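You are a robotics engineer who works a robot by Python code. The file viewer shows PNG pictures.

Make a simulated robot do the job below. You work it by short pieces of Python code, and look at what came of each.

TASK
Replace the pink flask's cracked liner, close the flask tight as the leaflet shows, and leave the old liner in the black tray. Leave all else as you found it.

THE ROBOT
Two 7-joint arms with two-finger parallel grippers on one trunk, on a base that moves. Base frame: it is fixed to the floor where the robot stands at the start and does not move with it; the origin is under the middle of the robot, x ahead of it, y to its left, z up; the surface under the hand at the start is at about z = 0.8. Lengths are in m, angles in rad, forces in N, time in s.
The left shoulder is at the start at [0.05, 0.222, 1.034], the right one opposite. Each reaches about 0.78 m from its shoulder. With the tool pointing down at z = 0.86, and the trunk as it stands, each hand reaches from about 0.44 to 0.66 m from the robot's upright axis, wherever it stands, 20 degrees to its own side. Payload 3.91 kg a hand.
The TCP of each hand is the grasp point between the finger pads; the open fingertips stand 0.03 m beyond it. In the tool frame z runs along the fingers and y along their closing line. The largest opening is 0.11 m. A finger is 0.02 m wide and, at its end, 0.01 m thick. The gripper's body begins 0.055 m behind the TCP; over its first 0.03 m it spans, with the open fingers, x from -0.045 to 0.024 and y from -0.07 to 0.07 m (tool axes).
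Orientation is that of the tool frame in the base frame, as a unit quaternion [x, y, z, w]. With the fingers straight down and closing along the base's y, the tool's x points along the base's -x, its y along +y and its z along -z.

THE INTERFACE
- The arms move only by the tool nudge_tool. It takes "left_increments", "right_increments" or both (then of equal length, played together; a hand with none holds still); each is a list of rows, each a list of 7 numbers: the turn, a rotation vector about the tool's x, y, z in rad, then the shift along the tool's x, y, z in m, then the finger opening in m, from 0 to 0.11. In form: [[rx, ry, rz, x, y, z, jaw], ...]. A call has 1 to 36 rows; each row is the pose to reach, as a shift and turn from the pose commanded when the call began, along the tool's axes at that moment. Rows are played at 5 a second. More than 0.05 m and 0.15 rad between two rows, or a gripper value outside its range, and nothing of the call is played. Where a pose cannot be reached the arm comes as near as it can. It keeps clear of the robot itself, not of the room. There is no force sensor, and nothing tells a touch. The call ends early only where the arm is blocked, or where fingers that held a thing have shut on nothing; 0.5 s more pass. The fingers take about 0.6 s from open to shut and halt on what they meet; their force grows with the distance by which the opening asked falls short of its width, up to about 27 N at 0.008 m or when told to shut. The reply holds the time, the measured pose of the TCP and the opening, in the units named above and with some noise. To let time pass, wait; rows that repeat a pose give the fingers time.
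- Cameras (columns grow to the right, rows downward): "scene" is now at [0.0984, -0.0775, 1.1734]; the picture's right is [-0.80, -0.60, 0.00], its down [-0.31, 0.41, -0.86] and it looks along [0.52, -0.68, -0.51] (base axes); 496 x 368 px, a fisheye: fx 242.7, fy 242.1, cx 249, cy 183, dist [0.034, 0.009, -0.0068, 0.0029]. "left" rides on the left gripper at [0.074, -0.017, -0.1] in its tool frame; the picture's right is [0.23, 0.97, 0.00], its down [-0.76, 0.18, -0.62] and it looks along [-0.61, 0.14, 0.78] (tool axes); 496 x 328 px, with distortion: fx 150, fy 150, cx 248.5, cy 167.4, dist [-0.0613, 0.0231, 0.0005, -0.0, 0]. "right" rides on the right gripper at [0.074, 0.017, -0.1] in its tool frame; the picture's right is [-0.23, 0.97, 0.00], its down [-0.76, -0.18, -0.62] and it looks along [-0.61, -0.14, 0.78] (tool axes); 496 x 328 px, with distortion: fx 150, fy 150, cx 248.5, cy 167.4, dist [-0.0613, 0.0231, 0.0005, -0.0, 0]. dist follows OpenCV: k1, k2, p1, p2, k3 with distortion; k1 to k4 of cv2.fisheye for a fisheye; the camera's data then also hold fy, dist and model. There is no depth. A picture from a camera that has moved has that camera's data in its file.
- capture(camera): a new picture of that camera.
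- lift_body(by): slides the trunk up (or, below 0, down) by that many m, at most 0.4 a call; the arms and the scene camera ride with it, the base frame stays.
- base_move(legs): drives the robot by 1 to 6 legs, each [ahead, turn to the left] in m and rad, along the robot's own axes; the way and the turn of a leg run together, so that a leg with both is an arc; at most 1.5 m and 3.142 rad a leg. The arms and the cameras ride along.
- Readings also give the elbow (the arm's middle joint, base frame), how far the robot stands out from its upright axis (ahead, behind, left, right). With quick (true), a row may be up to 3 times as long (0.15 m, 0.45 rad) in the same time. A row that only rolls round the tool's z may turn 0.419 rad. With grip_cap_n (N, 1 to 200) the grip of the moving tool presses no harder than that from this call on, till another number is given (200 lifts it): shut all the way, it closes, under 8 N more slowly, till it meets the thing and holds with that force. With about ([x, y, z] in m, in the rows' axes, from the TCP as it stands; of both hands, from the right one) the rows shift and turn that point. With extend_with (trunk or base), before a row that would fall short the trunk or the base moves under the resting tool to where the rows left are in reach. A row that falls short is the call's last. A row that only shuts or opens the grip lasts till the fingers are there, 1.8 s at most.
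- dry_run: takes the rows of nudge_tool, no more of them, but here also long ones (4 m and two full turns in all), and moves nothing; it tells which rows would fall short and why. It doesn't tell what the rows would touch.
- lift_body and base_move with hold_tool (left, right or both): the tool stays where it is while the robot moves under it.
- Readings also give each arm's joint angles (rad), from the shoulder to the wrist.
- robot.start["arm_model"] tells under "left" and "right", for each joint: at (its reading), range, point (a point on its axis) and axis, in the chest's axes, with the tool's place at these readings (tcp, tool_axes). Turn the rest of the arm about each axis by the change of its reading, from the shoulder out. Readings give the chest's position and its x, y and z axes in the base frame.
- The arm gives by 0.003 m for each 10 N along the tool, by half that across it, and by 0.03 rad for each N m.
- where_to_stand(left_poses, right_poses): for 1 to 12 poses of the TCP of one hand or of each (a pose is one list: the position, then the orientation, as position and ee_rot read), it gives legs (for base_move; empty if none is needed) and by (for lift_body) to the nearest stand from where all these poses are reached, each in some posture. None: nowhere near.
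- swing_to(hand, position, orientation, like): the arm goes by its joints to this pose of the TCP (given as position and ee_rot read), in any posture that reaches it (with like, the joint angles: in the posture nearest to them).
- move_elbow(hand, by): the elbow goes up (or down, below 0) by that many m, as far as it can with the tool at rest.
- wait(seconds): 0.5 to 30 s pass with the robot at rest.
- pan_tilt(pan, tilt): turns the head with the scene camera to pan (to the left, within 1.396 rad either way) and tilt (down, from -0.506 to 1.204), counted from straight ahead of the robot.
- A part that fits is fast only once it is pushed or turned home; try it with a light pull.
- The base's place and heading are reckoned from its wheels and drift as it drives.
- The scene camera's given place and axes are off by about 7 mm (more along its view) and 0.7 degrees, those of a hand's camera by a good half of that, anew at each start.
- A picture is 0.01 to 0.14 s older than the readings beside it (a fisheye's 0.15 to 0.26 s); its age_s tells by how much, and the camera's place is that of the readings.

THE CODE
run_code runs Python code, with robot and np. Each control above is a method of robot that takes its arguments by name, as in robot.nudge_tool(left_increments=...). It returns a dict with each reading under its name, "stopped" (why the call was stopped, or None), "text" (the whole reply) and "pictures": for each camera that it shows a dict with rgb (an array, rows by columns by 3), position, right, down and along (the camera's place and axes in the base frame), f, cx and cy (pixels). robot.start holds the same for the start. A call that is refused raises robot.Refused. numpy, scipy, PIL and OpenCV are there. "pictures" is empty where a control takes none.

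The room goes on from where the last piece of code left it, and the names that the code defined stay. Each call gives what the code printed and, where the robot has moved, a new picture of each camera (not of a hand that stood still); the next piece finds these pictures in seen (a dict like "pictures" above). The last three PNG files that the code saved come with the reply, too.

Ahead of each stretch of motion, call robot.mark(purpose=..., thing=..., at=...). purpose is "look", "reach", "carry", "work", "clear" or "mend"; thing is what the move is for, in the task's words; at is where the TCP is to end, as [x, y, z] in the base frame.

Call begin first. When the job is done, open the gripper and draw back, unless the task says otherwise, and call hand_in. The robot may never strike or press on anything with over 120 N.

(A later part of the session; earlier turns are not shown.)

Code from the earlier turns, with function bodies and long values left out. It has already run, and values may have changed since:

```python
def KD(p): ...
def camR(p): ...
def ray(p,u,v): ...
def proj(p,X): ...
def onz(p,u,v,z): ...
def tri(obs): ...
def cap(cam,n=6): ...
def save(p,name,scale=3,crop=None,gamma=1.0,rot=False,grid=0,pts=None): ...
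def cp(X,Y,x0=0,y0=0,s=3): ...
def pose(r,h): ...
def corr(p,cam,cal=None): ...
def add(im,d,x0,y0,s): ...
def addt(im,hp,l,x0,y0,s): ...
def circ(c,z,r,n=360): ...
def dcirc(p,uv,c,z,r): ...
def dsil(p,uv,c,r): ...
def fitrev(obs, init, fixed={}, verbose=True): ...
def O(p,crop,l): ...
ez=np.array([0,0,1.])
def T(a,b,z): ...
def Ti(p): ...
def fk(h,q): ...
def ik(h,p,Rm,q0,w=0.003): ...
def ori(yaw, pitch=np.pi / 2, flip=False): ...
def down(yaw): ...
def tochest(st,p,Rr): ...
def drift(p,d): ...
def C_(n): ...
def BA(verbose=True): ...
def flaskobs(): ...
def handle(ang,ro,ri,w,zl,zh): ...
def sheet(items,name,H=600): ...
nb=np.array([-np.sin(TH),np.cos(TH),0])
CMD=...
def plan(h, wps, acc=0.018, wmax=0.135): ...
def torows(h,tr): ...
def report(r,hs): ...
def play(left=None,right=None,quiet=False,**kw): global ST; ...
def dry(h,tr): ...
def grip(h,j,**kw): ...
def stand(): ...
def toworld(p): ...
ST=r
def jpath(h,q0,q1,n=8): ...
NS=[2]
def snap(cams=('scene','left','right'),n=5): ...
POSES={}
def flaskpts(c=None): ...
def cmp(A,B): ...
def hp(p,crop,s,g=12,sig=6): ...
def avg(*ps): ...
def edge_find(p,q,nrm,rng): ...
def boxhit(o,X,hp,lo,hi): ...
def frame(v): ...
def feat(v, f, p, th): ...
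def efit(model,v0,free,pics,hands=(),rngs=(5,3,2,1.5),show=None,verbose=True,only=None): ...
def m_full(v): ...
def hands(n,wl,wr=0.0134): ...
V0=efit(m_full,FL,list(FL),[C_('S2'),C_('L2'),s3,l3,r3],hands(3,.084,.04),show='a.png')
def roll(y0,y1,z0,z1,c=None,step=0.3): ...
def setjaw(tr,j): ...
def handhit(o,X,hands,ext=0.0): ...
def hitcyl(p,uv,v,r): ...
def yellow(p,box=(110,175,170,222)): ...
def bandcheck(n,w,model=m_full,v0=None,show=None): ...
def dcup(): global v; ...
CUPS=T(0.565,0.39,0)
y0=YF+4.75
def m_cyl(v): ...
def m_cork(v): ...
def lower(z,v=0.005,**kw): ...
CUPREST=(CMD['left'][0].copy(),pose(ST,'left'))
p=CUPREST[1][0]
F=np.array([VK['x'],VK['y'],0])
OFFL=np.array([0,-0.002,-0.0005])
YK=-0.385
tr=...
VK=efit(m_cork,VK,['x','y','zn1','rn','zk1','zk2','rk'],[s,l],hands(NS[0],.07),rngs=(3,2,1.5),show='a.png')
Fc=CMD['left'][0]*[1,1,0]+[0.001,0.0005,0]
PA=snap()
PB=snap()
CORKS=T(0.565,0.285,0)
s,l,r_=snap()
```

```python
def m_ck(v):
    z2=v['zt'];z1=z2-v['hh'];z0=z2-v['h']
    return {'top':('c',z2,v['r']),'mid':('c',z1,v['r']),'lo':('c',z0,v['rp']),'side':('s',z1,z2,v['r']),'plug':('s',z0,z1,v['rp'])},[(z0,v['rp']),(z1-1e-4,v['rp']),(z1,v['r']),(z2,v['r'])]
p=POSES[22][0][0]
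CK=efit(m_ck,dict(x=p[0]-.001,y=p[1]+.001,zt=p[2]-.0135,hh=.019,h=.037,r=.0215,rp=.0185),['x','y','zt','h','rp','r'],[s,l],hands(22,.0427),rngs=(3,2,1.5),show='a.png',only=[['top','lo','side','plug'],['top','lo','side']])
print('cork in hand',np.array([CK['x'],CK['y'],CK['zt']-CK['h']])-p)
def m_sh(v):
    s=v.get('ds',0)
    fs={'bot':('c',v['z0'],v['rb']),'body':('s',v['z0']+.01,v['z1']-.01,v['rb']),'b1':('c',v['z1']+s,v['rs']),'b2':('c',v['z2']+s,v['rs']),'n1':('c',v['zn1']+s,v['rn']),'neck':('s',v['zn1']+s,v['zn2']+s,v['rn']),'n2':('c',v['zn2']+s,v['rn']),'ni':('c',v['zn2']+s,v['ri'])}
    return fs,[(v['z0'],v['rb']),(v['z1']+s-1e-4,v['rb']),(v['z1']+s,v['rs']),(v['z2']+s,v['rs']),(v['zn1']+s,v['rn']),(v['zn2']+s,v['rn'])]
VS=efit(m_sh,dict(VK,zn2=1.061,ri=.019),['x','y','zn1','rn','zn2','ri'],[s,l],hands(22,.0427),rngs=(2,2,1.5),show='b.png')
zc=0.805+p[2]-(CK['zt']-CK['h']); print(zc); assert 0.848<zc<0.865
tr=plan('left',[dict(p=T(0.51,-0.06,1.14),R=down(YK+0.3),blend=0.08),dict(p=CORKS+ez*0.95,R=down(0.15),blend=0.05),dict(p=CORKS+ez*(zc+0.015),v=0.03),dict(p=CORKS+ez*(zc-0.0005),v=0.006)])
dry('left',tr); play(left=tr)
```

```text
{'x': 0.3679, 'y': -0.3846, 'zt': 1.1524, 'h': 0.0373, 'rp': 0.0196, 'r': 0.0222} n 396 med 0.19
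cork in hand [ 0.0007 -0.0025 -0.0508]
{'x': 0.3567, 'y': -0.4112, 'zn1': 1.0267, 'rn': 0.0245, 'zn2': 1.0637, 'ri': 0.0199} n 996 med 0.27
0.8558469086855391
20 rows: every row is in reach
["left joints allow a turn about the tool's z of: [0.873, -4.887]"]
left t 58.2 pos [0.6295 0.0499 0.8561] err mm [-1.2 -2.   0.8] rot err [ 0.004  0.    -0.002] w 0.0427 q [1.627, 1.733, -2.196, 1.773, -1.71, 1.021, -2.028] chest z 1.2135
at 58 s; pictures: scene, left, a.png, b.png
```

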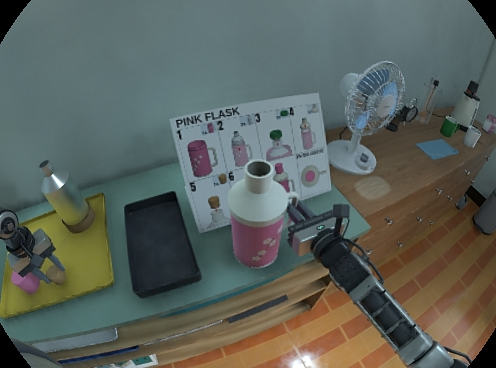

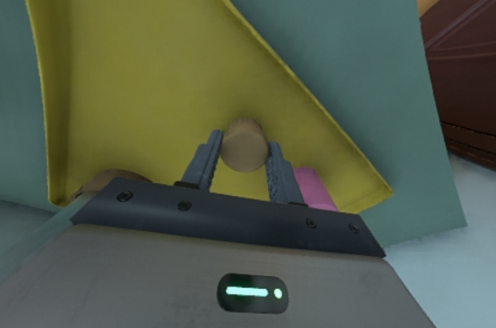

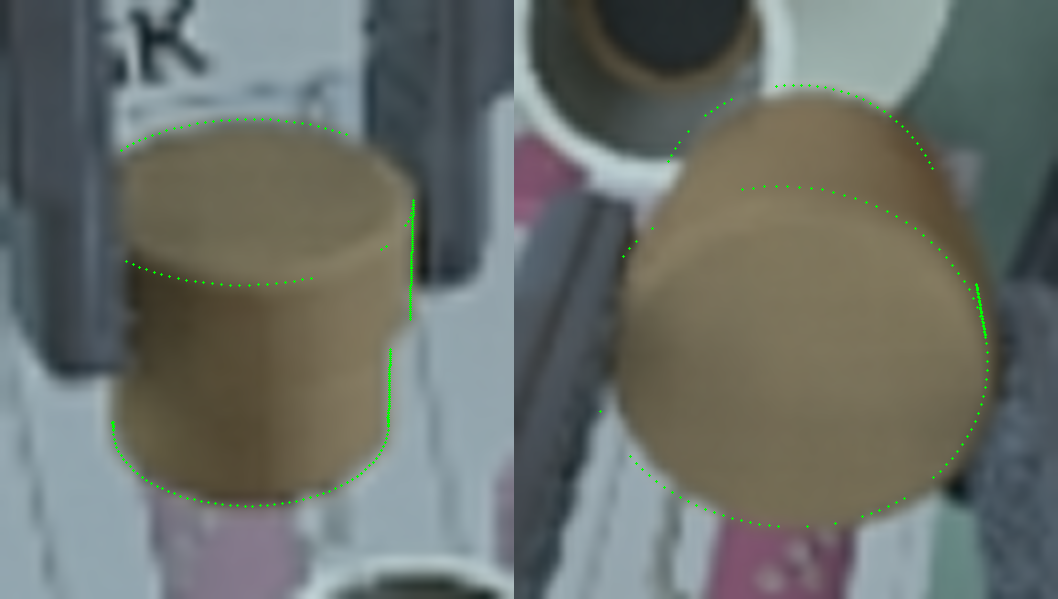

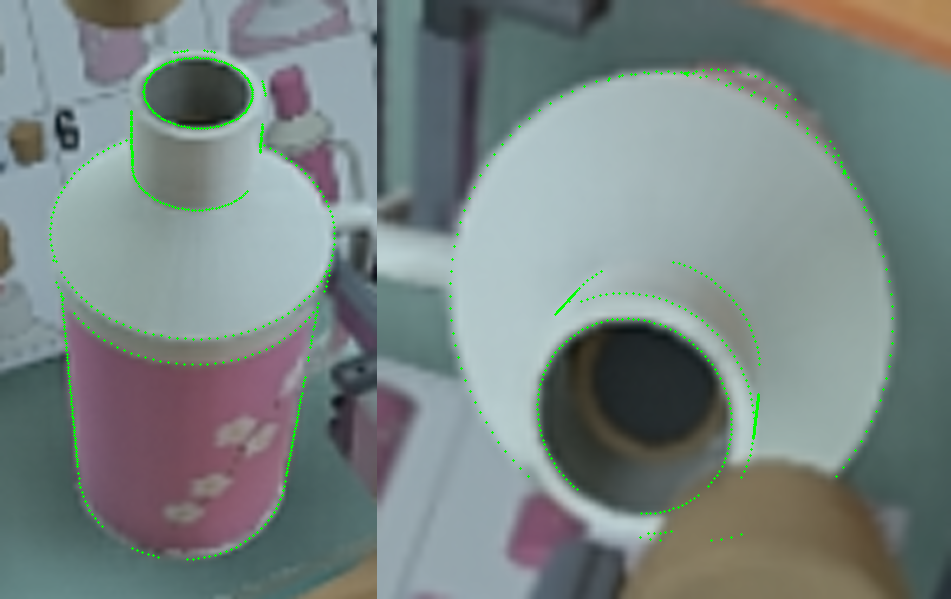

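```python
CORKREST=(CMD['left'][0].copy(),pose(ST,'left'))
robot.mark(purpose='clear',thing="flask's cork",at=(CORKS+ez*0.95).tolist())
grip('left',0.068)
l,=snap(('left',)); p=CORKREST[1][0]; NCORK=NS[0]
VCORK=efit(m_ck,dict(CK,x=p[0],y=p[1],zt=.842,r=.0216,rp=.019),['x','y','zt'],[l],hands(NS[0],.068),rngs=(5,3,2,1.5),only=[['top','lo','side']])
F=np.array([.3567,-.4105,0]); OFFL=np.array([-0.0005,-0.0023,-0.001])
robot.mark(purpose='reach',thing="flask's shoulder",at=(F+ez*1.061).tolist())
YS=-1.78
tr=plan('left',[dict(p=CORKS+ez*0.96,R=down(0.05),blend=0.06),dict(p=T(0.51,-0.07,1.15),R=down(-1.2),blend=0.08),dict(p=F-OFFL+ez*1.145,R=down(YS+0.05),jaw=0.072,blend=0.03),dict(p=F-OFFL+ez*1.061,R=down(YS),v=0.02)])
dry('left',tr); play(left=tr)
s,l,r_=snap()
u=efit(m_sh,VS,['x','y','tx','ty'],[s],hands(NS[0],.072),rngs=(3,2,1.5))
u=efit(m_sh,VS,['x','y','dz','tx','ty'],[l],hands(NS[0],.072),rngs=(4,3,2,1.5),show='a.png')
save(l,'b.png',7,(170,50,330,200),0.8,grid=10)
```

```text
["left joints allow a turn about the tool's z of: [0.873, -4.887]"]
left t 58.7 pos [0.6297 0.0499 0.8541] err mm [-1.  -2.  -1.2] rot err [ 0.002 -0.004 -0.002] w 0.0686 q [1.625, 1.733, -2.201, 1.775, -1.714, 1.009, -2.026] chest z 1.2133
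snap 23
{'x': 0.6315, 'y': 0.0495, 'zt': 0.8404} n 254 med 0.42
22 rows: every row is in reach
["left joints allow a turn about the tool's z of: [0.175, -6.283]"]
left t 63.6 pos [ 0.3563 -0.4113  1.06  ] err mm [-0.9 -3.1 -2. ] rot err [-0.001  0.002  0.001] w 0.0716 q [1.7, 0.274, -1.616, 1.55, -1.447, 1.562, -2.765] chest z 1.2128
snap 24
{'x': 0.3562, 'y': -0.4106, 'tx': -0.0005, 'ty': -0.0051} n 483 med 0.23
{'x': 0.3566, 'y': -0.4109, 'dz': 0.0009, 'tx': -0.0042, 'ty': 0.0043} n 479 med 0.22
at 64 s; pictures: scene, left, a.png, b.png
```

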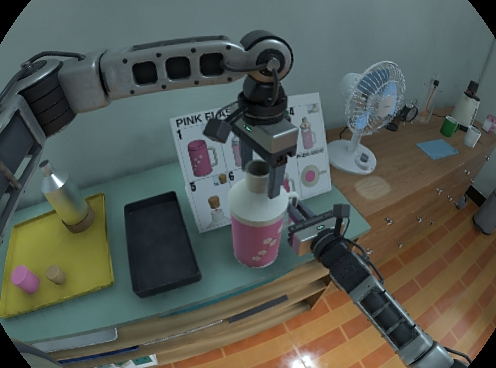

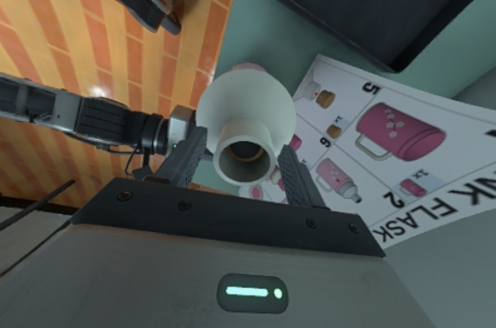

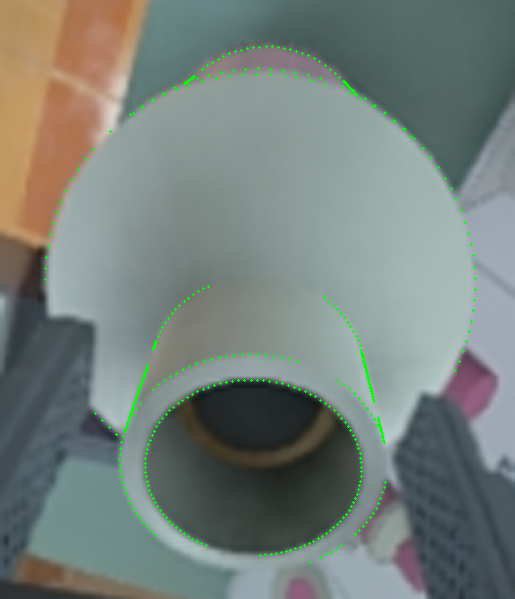

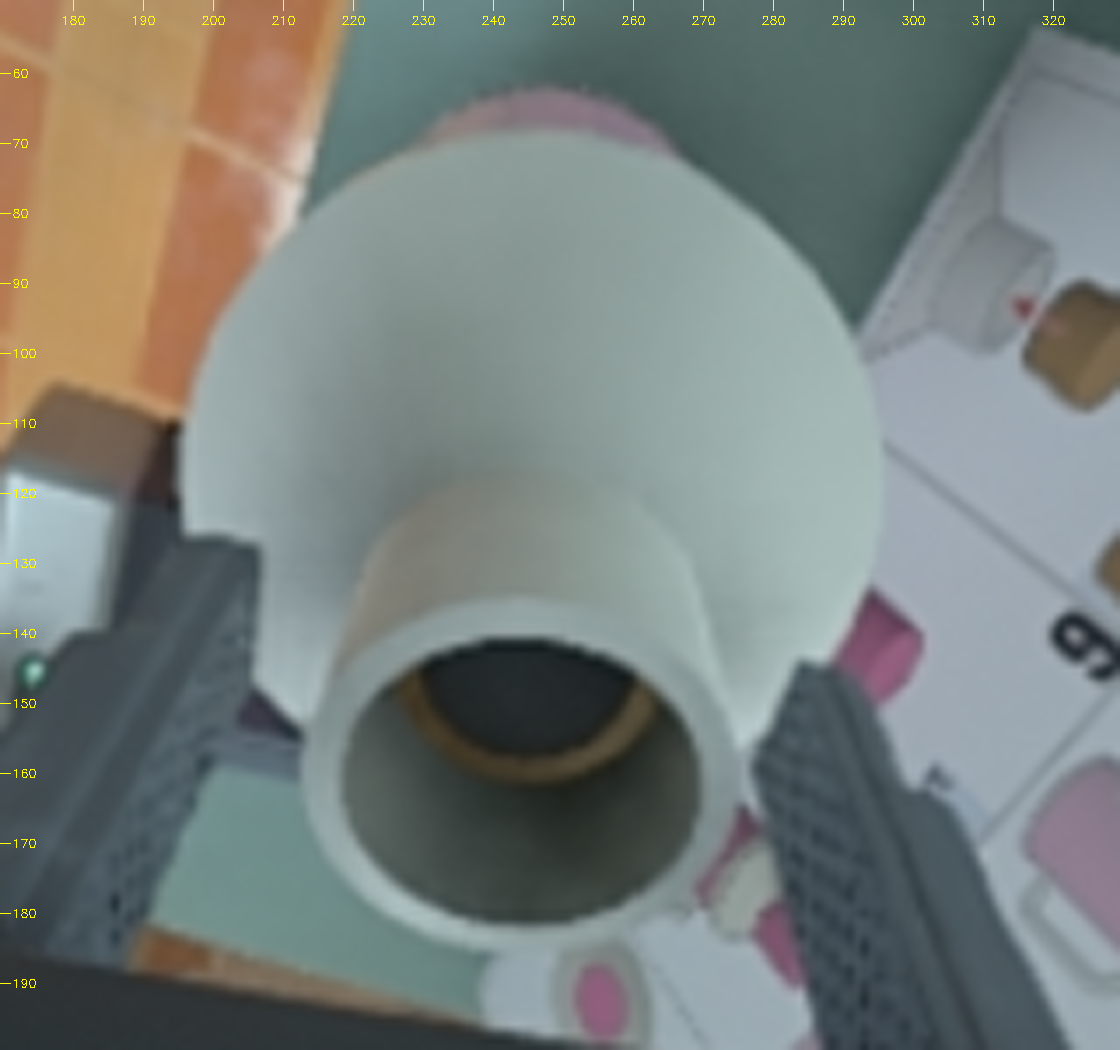

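```python
Fc=CMD['left'][0]*[1,1,0]; z0=CMD['left'][0][2]
robot.mark(purpose='work',thing="flask's shoulder",at=(F+ez*1.061).tolist())
grip('left',0.0); WS=ST['left_width']
PA=snap(); SH0=(CMD['left'][0].copy(),pose(ST,'left'),NS[0])
tr=[(Fc+ez*(z0-0.002),down(YS+0.02),0.0),(Fc+ez*(z0-0.003),down(YS+0.06),0.0)]+roll(YS+0.06,YS+1.0,z0-0.003,z0-0.001,step=0.15)
play(left=tr); report(ST,['right'])
def shcheck(show=None):
    global US
    pp=snap(); n=NS[0]; w=ST['left_width']
    US=efit(m_sh,US,['x','y','tx','ty','ds'],pp[:2],hands(n,w),rngs=(5,3,2,1.5),show=show)
    u2=efit(m_sh,US,['x','y','dz'],pp[2:],hands(n,w),rngs=(7,5,3,2,1.5),verbose=False)
    fl=hitcyl(pp[2],yellow(pp[2]),u2,V0['rb']); print('yaw',round(fl[0]+3.058,3),'rise by right cam mm',round((0.9297-fl[1]+u2['ds'])*1e3,1),'dz',round(u2['dz']+u2['ds'],4))
    return pp
US=dict(VS); PB=shcheck(); cmp(PA,PB)
```

```text
["left joints allow a turn about the tool's z of: [0.175, -6.283]"]
left t 64.5 pos [ 0.3573 -0.4119  1.0599] err mm [ 0.1 -3.7 -2.1] rot err [-0.001  0.002  0.001] w 0.0485 q [1.7, 0.274, -1.614, 1.55, -1.447, 1.564, -2.766] chest z 1.2128
snap 25
["left joints allow a turn about the tool's z of: [1.222, -4.887]"]
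left t 66.9 pos [ 0.3559 -0.4094  1.06  ] err mm [-1.3 -1.2 -1. ] rot err [-0.002 -0.006 -0.001] w 0.0478 q [1.737, 0.276, -1.66, 1.56, -1.415, 1.529, -1.766] chest z 1.2132
right t 66.9 pos [ 0.3166 -0.4989  0.9105] err mm [-3.4  1.1 -1. ] rot err [ 0.002 -0.     0.004] w 0.0134 q [0.073, 0.412, -0.609, 1.829, -0.257, -0.278, -2.496] chest z 1.2132
snap 26
{'x': 0.3547, 'y': -0.4085, 'tx': -0.007, 'ty': -0.0008, 'ds': 0.0018} n 905 med 0.18
yaw 0.143 rise by right cam mm -0.2 dz 0.0001
at 67 s; pictures: scene, left, a.png, b.png, c.png
```

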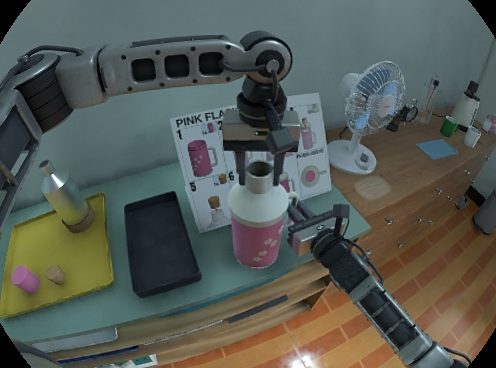

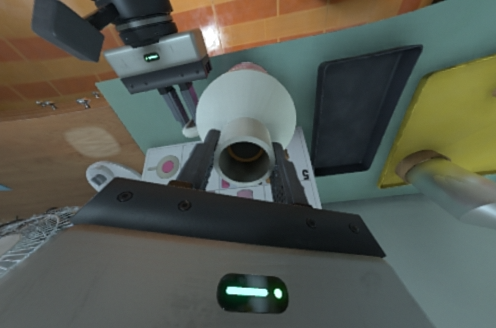

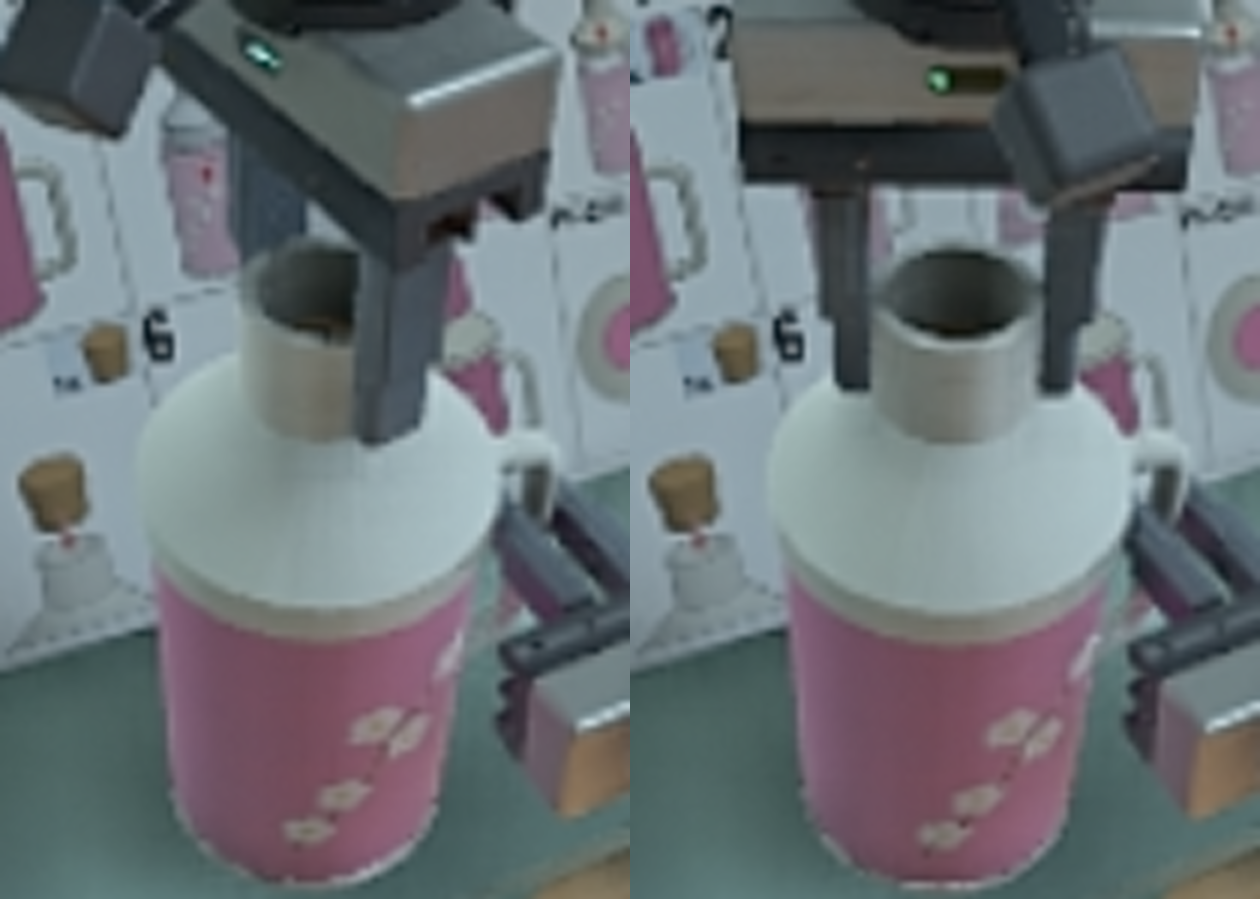

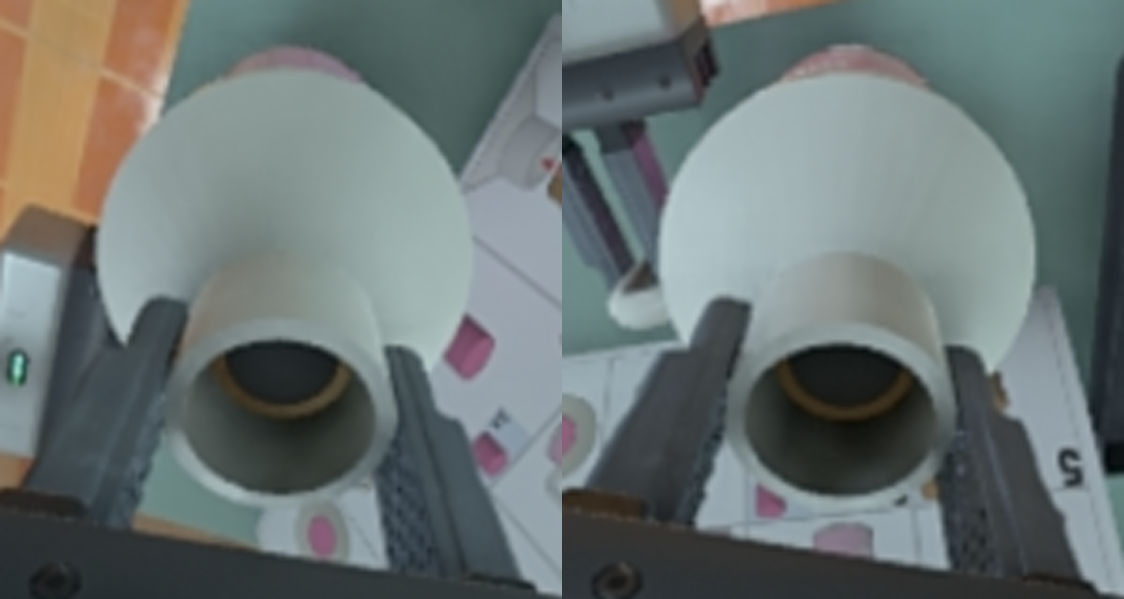

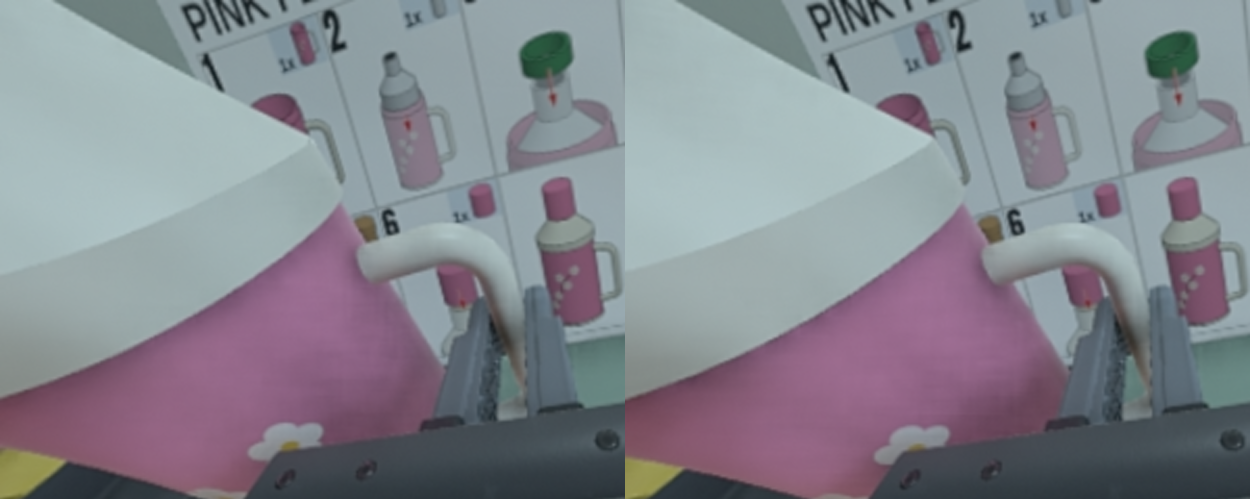

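```python
Fc=np.array([0.3558,-0.4068,0])
play(left=roll(YS+1.0,YS+5.7,z0-0.001,z0+0.0055,c=Fc,step=0.38)); report(ST,['right'])
PB=shcheck(); cmp(PA,PB)
```

```text
["left joints allow a turn about the tool's z of: [5.934, -0.175]"]
left t 70.0 pos [ 0.3553 -0.4104  1.0632] err mm [-0.5 -3.6 -4.3] rot err [-0.004  0.005  0.001] w 0.0478 q [2.011, 0.209, -2.007, 1.562, -1.112, 1.262, 2.847] chest z 1.2132
right t 70.0 pos [ 0.3168 -0.498   0.9104] err mm [-3.2  2.  -1.1] rot err [0.002 0.001 0.001] w 0.0134 q [0.073, 0.412, -0.611, 1.831, -0.258, -0.276, -2.496] chest z 1.2132
snap 27
{'x': 0.3573, 'y': -0.409, 'tx': -0.0009, 'ty': 0.0091, 'ds': 0.0038} n 910 med 0.25
yaw 0.133 rise by right cam mm 3.6 dz 0.0038
at 70 s; pictures: scene, left, a.png, b.png, c.png
```

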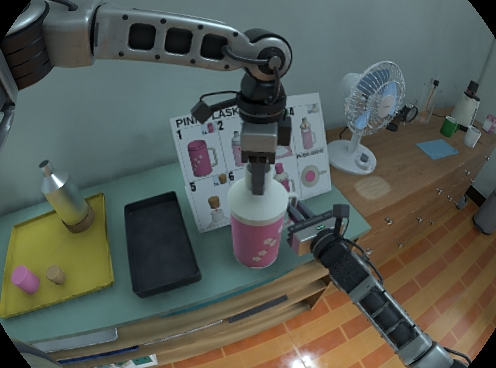

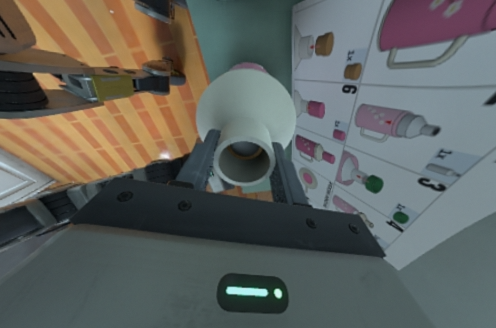

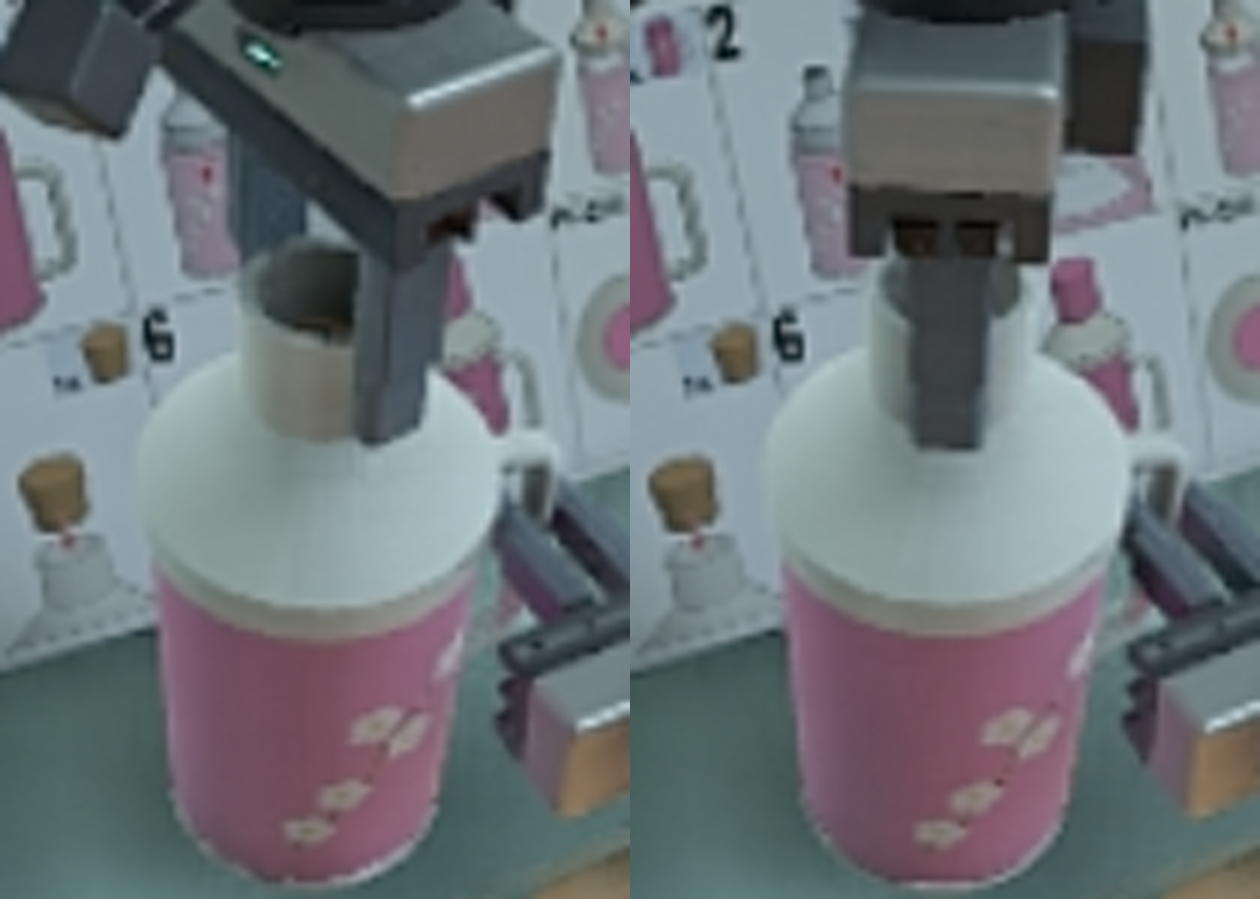

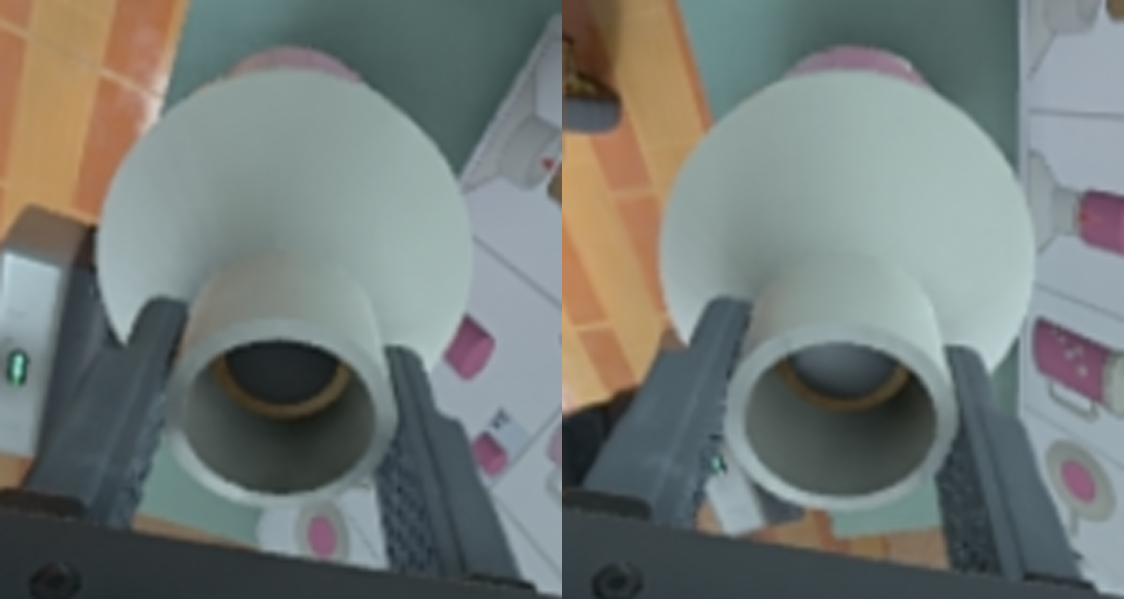

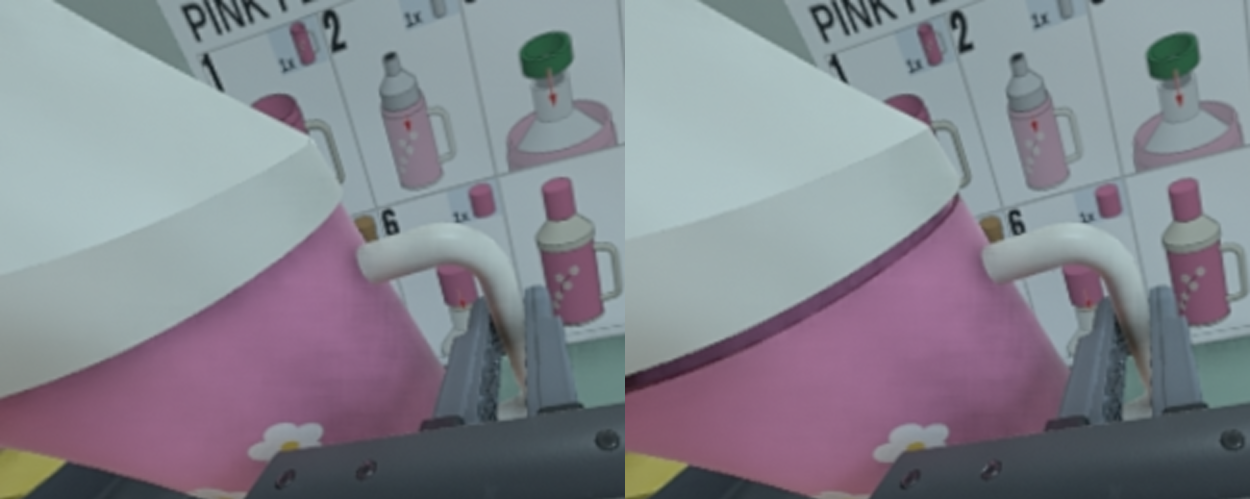

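```python
play(left=[(Fc+ez*1.064,down(YS+5.7),0.0),(Fc+ez*1.064,down(YS+5.7),0.068)],quiet=True)
play(left=roll(YS+5.7,YS,1.064,1.0655,step=0.41))
l,=snap(('left',)); u=efit(m_sh,US,['x','y','ds','tx','ty'],[l],hands(NS[0],.068),rngs=(4,3,2,1.5))
d=np.array([u['x'],u['y'],0])-np.array(ST['left_position'])*[1,1,0]; print(d); assert np.linalg.norm(d)<0.004
Fc=Fc+0.7*d
play(left=[(Fc+ez*1.0655,down(YS),0.06),(Fc+ez*1.0655,down(YS),0.0)]); e0=ST['left_position'][2]-1.0655
yy=YS;zz=1.0655
for dy,dz in((2.3,0.0042),(1.8,0.0012),(1.6,0.001)):
    play(left=roll(yy,yy+dy,zz,zz+dz,step=0.38)); yy+=dy;zz+=dz
    PB=shcheck()
    if ST['left_position'][2]-zz>-0.0025: break
cmp(PA,PB); print(yy-YS)
```

```text
["left joints allow a turn about the tool's z of: [5.934, -0.175]"]
["left joints allow a turn about the tool's z of: [0.175, -6.283]"]
left t 74.1 pos [ 0.3549 -0.4088  1.0632] err mm [-0.9 -2.  -2.3] rot err [ 0.    -0.    -0.002] w 0.0676 q [1.696, 0.279, -1.599, 1.56, -1.45, 1.578, -2.761] chest z 1.2135
snap 28
{'x': 0.3569, 'y': -0.41, 'ds': 0.0042, 'tx': -0.0036, 'ty': -0.001} n 491 med 0.21
[ 0.002  -0.0012  0.    ]
["left joints allow a turn about the tool's z of: [0.175, -6.283]"]
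left t 75.0 pos [ 0.3564 -0.4098  1.0652] err mm [-0.8 -2.2 -0.3] rot err [-0.001  0.002 -0.002] w 0.0486 q [1.696, 0.283, -1.599, 1.562, -1.45, 1.576, -2.763] chest z 1.2135
["left joints allow a turn about the tool's z of: [2.443, -3.84]"]
left t 77.0 pos [ 0.3566 -0.4107  1.0647] err mm [-0.6 -3.1 -5. ] rot err [ 0.007 -0.002  0.   ] w 0.0486 q [1.791, 0.267, -1.714, 1.552, -1.356, 1.496, -0.48] chest z 1.2138
snap 29
{'x': 0.3561, 'y': -0.409, 'tx': -0.0074, 'ty': -0.0037, 'ds': 0.0072} n 807 med 0.3
yaw 0.127 rise by right cam mm 5.3 dz 0.0043
["left joints allow a turn about the tool's z of: [4.189, -2.094]"]
left t 78.5 pos [ 0.3558 -0.411   1.0668] err mm [-1.4 -3.4 -4.1] rot err [ 0.002  0.004 -0.004] w 0.0486 q [1.895, 0.25, -1.845, 1.553, -1.244, 1.393, 1.286] chest z 1.2131
snap 30
{'x': 0.355, 'y': -0.4116, 'tx': 0.0095, 'ty': -0.0044, 'ds': 0.0072} n 1000 med 0.3
yaw 0.129 rise by right cam mm 6.7 dz 0.0061
["left joints allow a turn about the tool's z of: [5.934, -0.524]"]
left t 80.3 pos [ 0.358  -0.4101  1.0679] err mm [ 0.8 -2.5 -4. ] rot err [0.002 0.005 0.003] w 0.0486 q [2.021, 0.204, -2.012, 1.548, -1.094, 1.271, 2.833] chest z 1.2137
snap 31
{'x': 0.3574, 'y': -0.4123, 'tx': 0.0107, 'ty': 0.0083, 'ds': 0.0088} n 882 med 0.32
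yaw 0.126 rise by right cam mm 7.9 dz 0.0082
5.7
at 80 s; pictures: scene, left, a.png, b.png, c.png
```

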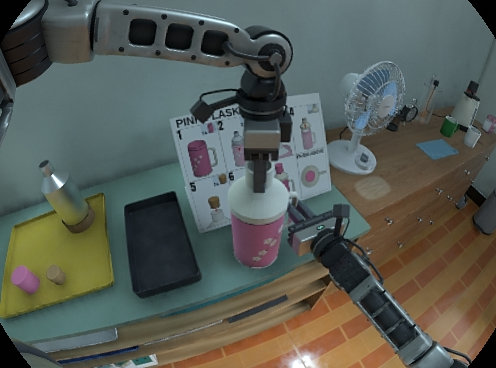

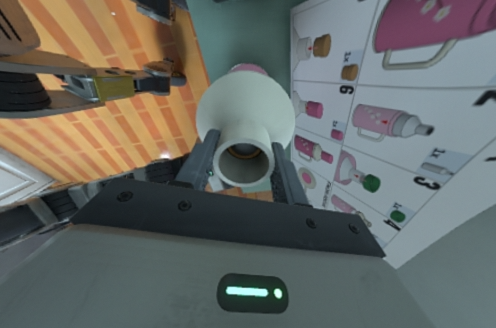

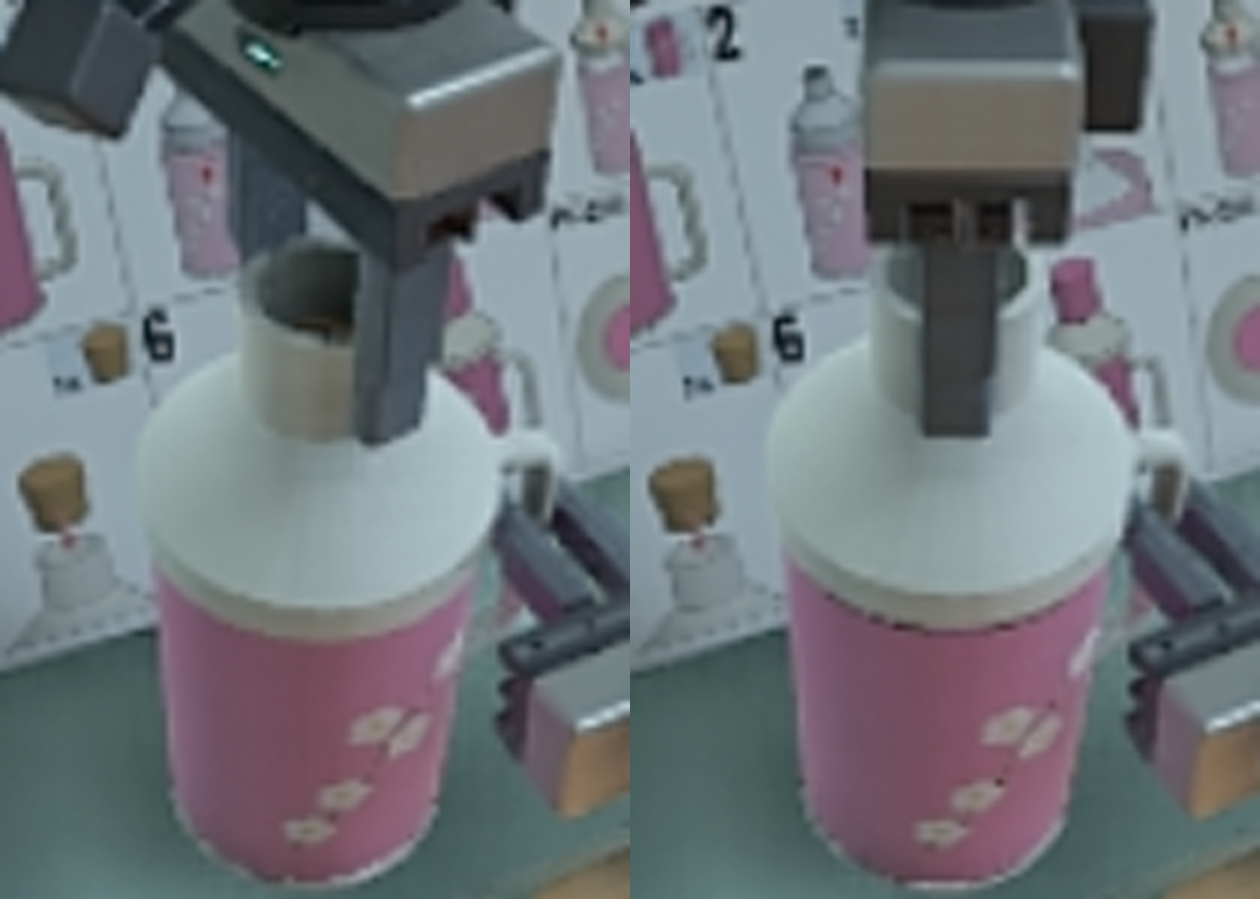

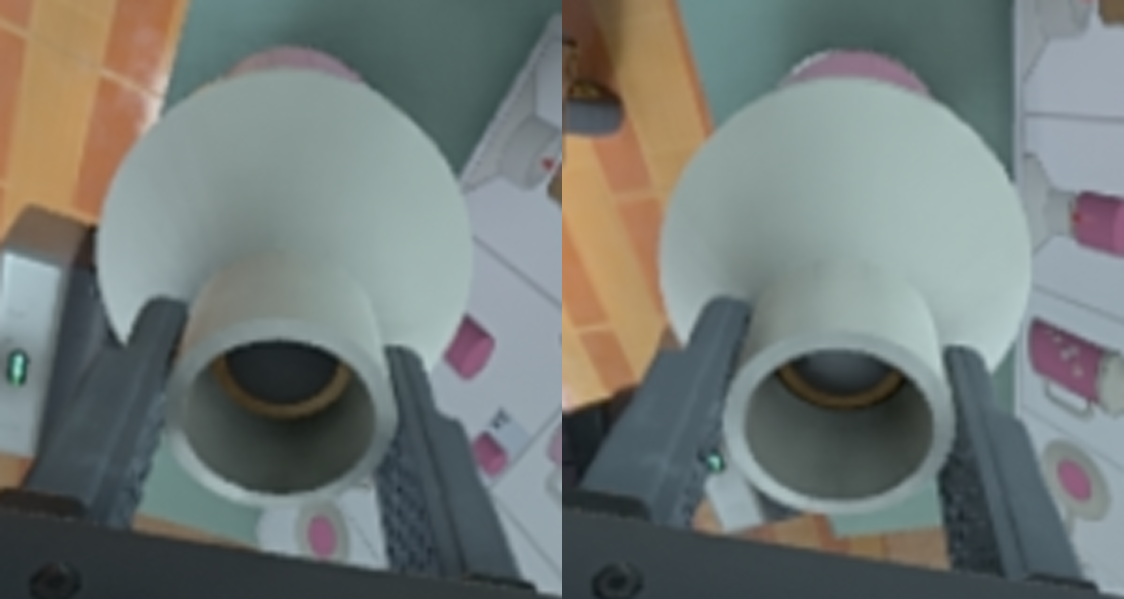

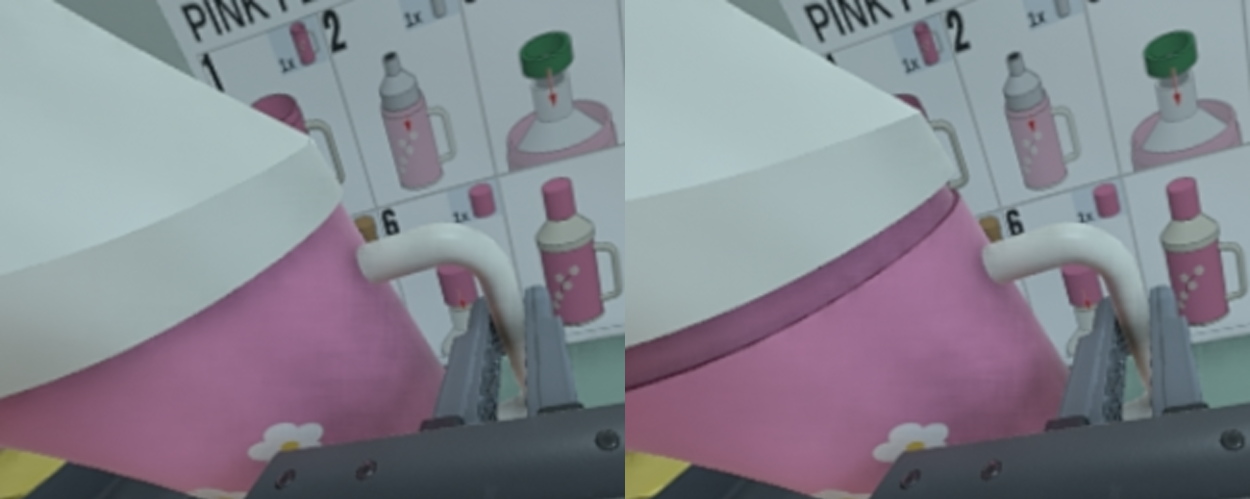

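```python
play(left=[(Fc+[-.0005,.0005,1.0675],down(YS+5.7),0.0),(Fc+[-.0005,.0005,1.0675],down(YS+5.7),0.068)],quiet=True)
Fc=CMD['left'][0]*[1,1,0]
Y3=YS+1.0
play(left=roll(YS+5.7,Y3,1.0675,1.069,step=0.41))
l,=snap(('left',)); u=efit(m_sh,US,['x','y','ds','tx','ty'],[l],hands(NS[0],.068),rngs=(4,3,2,1.5))
d=np.array([u['x'],u['y'],0])-np.array(ST['left_position'])*[1,1,0]; print(d); assert np.linalg.norm(d)<0.005
Fc=Fc+0.7*d
play(left=[(Fc+ez*1.069,down(Y3),0.06),(Fc+ez*1.069,down(Y3),0.0)])
yy=Y3;zz=1.069
for dy,dz in((1.8,0.004),(1.5,0.001),(1.4,0.001)):
    play(left=roll(yy,yy+dy,zz,zz+dz,step=0.38)); yy+=dy;zz+=dz
    PB=shcheck()
    if ST['left_position'][2]-zz>-0.0027: break
cmp(PA,PB); print(yy-Y3)
```

```text
["left joints allow a turn about the tool's z of: [5.934, -0.524]"]
["left joints allow a turn about the tool's z of: [1.222, -4.887]"]
left t 84.0 pos [ 0.3563 -0.4091  1.0667] err mm [-0.4 -2.  -2.3] rot err [ 0.     0.    -0.006] w 0.0682 q [1.733, 0.279, -1.634, 1.557, -1.415, 1.557, -1.773] chest z 1.2132
snap 32
{'x': 0.3565, 'y': -0.4095, 'ds': 0.0079, 'tx': -0.0055, 'ty': 0.0013} n 506 med 0.19
[ 0.0002 -0.0004  0.    ]
["left joints allow a turn about the tool's z of: [1.222, -4.887]"]
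left t 85.1 pos [ 0.3553 -0.4105  1.0675] err mm [-1.5 -3.1 -1.5] rot err [ 0.002 -0.001 -0.002] w 0.0483 q [1.733, 0.276, -1.634, 1.552, -1.415, 1.557, -1.773] chest z 1.2133
["left joints allow a turn about the tool's z of: [2.967, -3.491]"]
left t 86.8 pos [ 0.3559 -0.4103  1.0724] err mm [-0.9 -2.9 -0.6] rot err [-0.001 -0.003 -0.001] w 0.0483 q [1.834, 0.265, -1.747, 1.553, -1.314, 1.475, 0.012] chest z 1.2128
snap 33
{'x': 0.3542, 'y': -0.4103, 'tx': 0.0024, 'ty': -0.0051, 'ds': 0.0132} n 892 med 0.25
yaw 0.138 rise by right cam mm 11.8 dz 0.0129
1.8
at 87 s; pictures: scene, left, a.png, b.png, c.png
```

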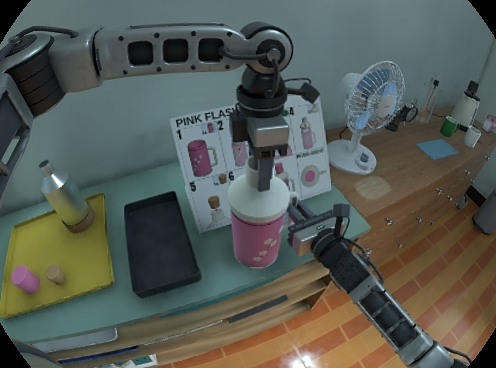

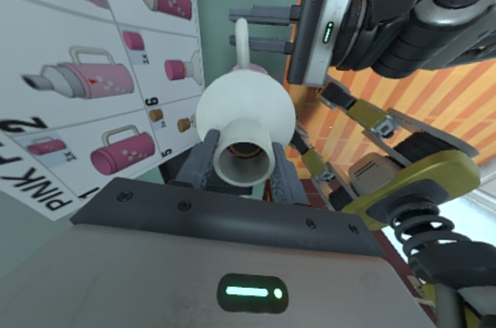

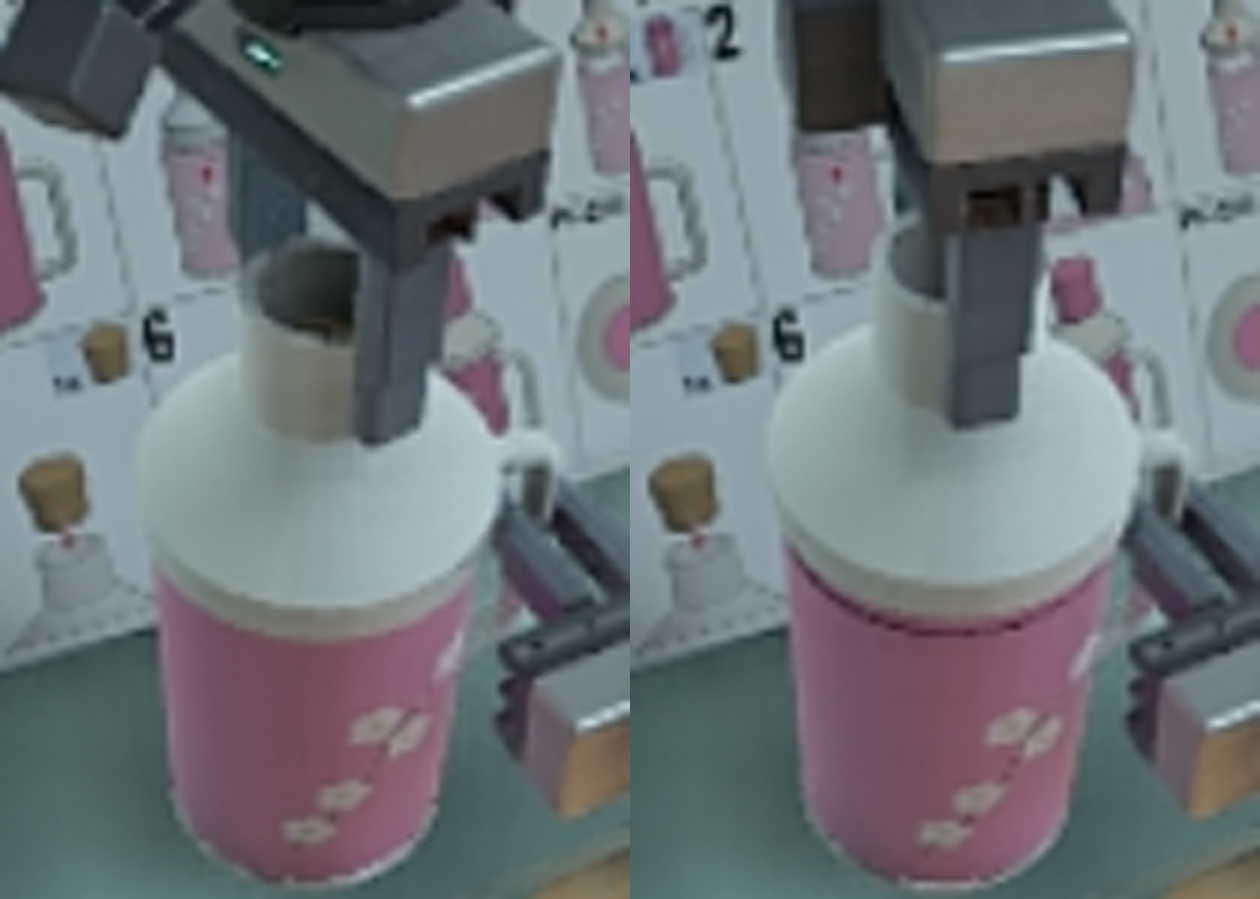

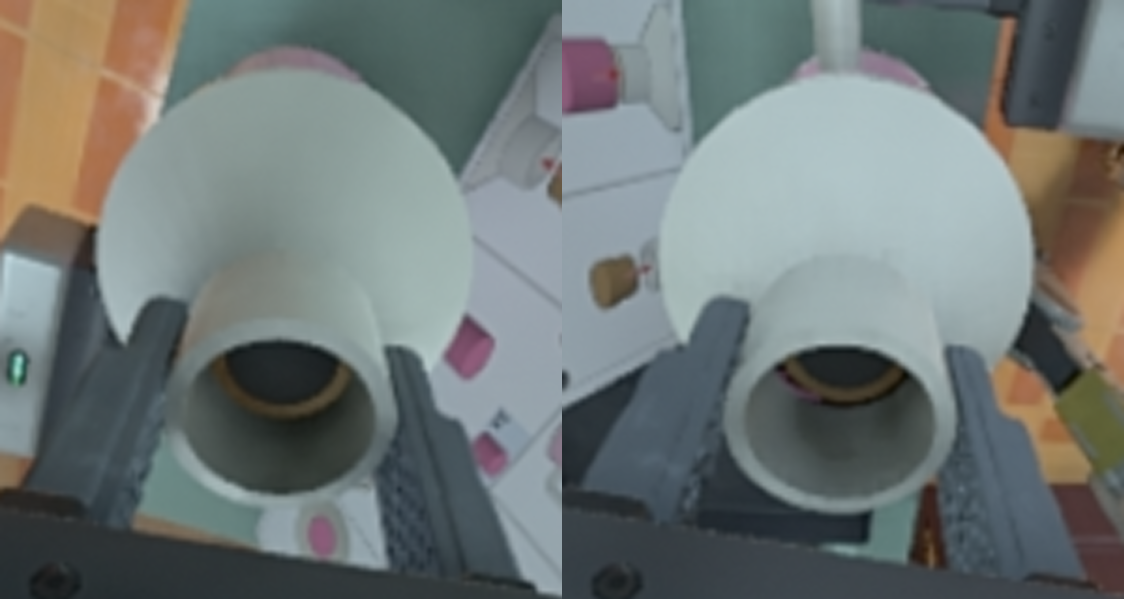

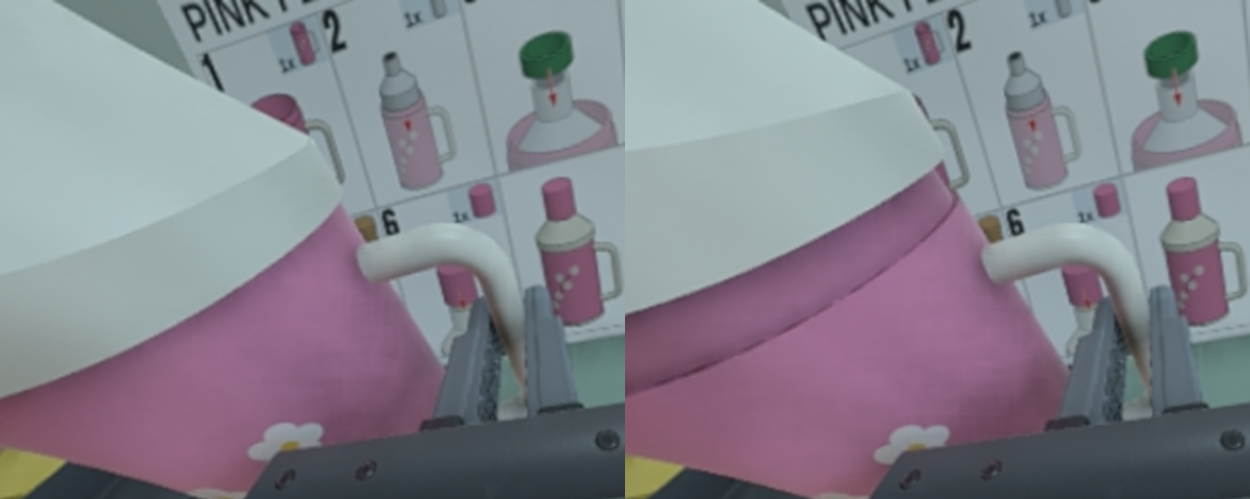

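```python
SHS=T(0.69,0.39,0); SHFREE=(CMD['left'][0].copy(),pose(ST,'left'),NS[0],yy)
robot.mark(purpose='carry',thing="flask's shoulder",at=(SHS+ez*0.89).tolist())
play(left=plan('left',[dict(p=Fc+ez*1.09,R=down(yy+0.12),v=0.01),dict(p=Fc+ez*1.16,v=0.025)]))
s,l,r_=snap()
save(s,'a.png',8,(200,100,320,250),0.8,grid=10)
save(l,'b.png',6,(170,50,330,200),0.8,grid=10)
save(r_,'c.png',4,(0,0,300,250),0.8,grid=20)
```

```text
["left joints allow a turn about the tool's z of: [3.142, -3.316]"]
left t 88.3 pos [ 0.3565 -0.4114  1.158 ] err mm [-0.3 -4.  -2. ] rot err [ 0.002  0.001 -0.004] w 0.0483 q [1.963, 0.246, -1.653, 1.45, -1.194, 1.634, 0.077] chest z 1.2128
snap 34
at 88 s; pictures: scene, left, a.png, b.png, c.png
```

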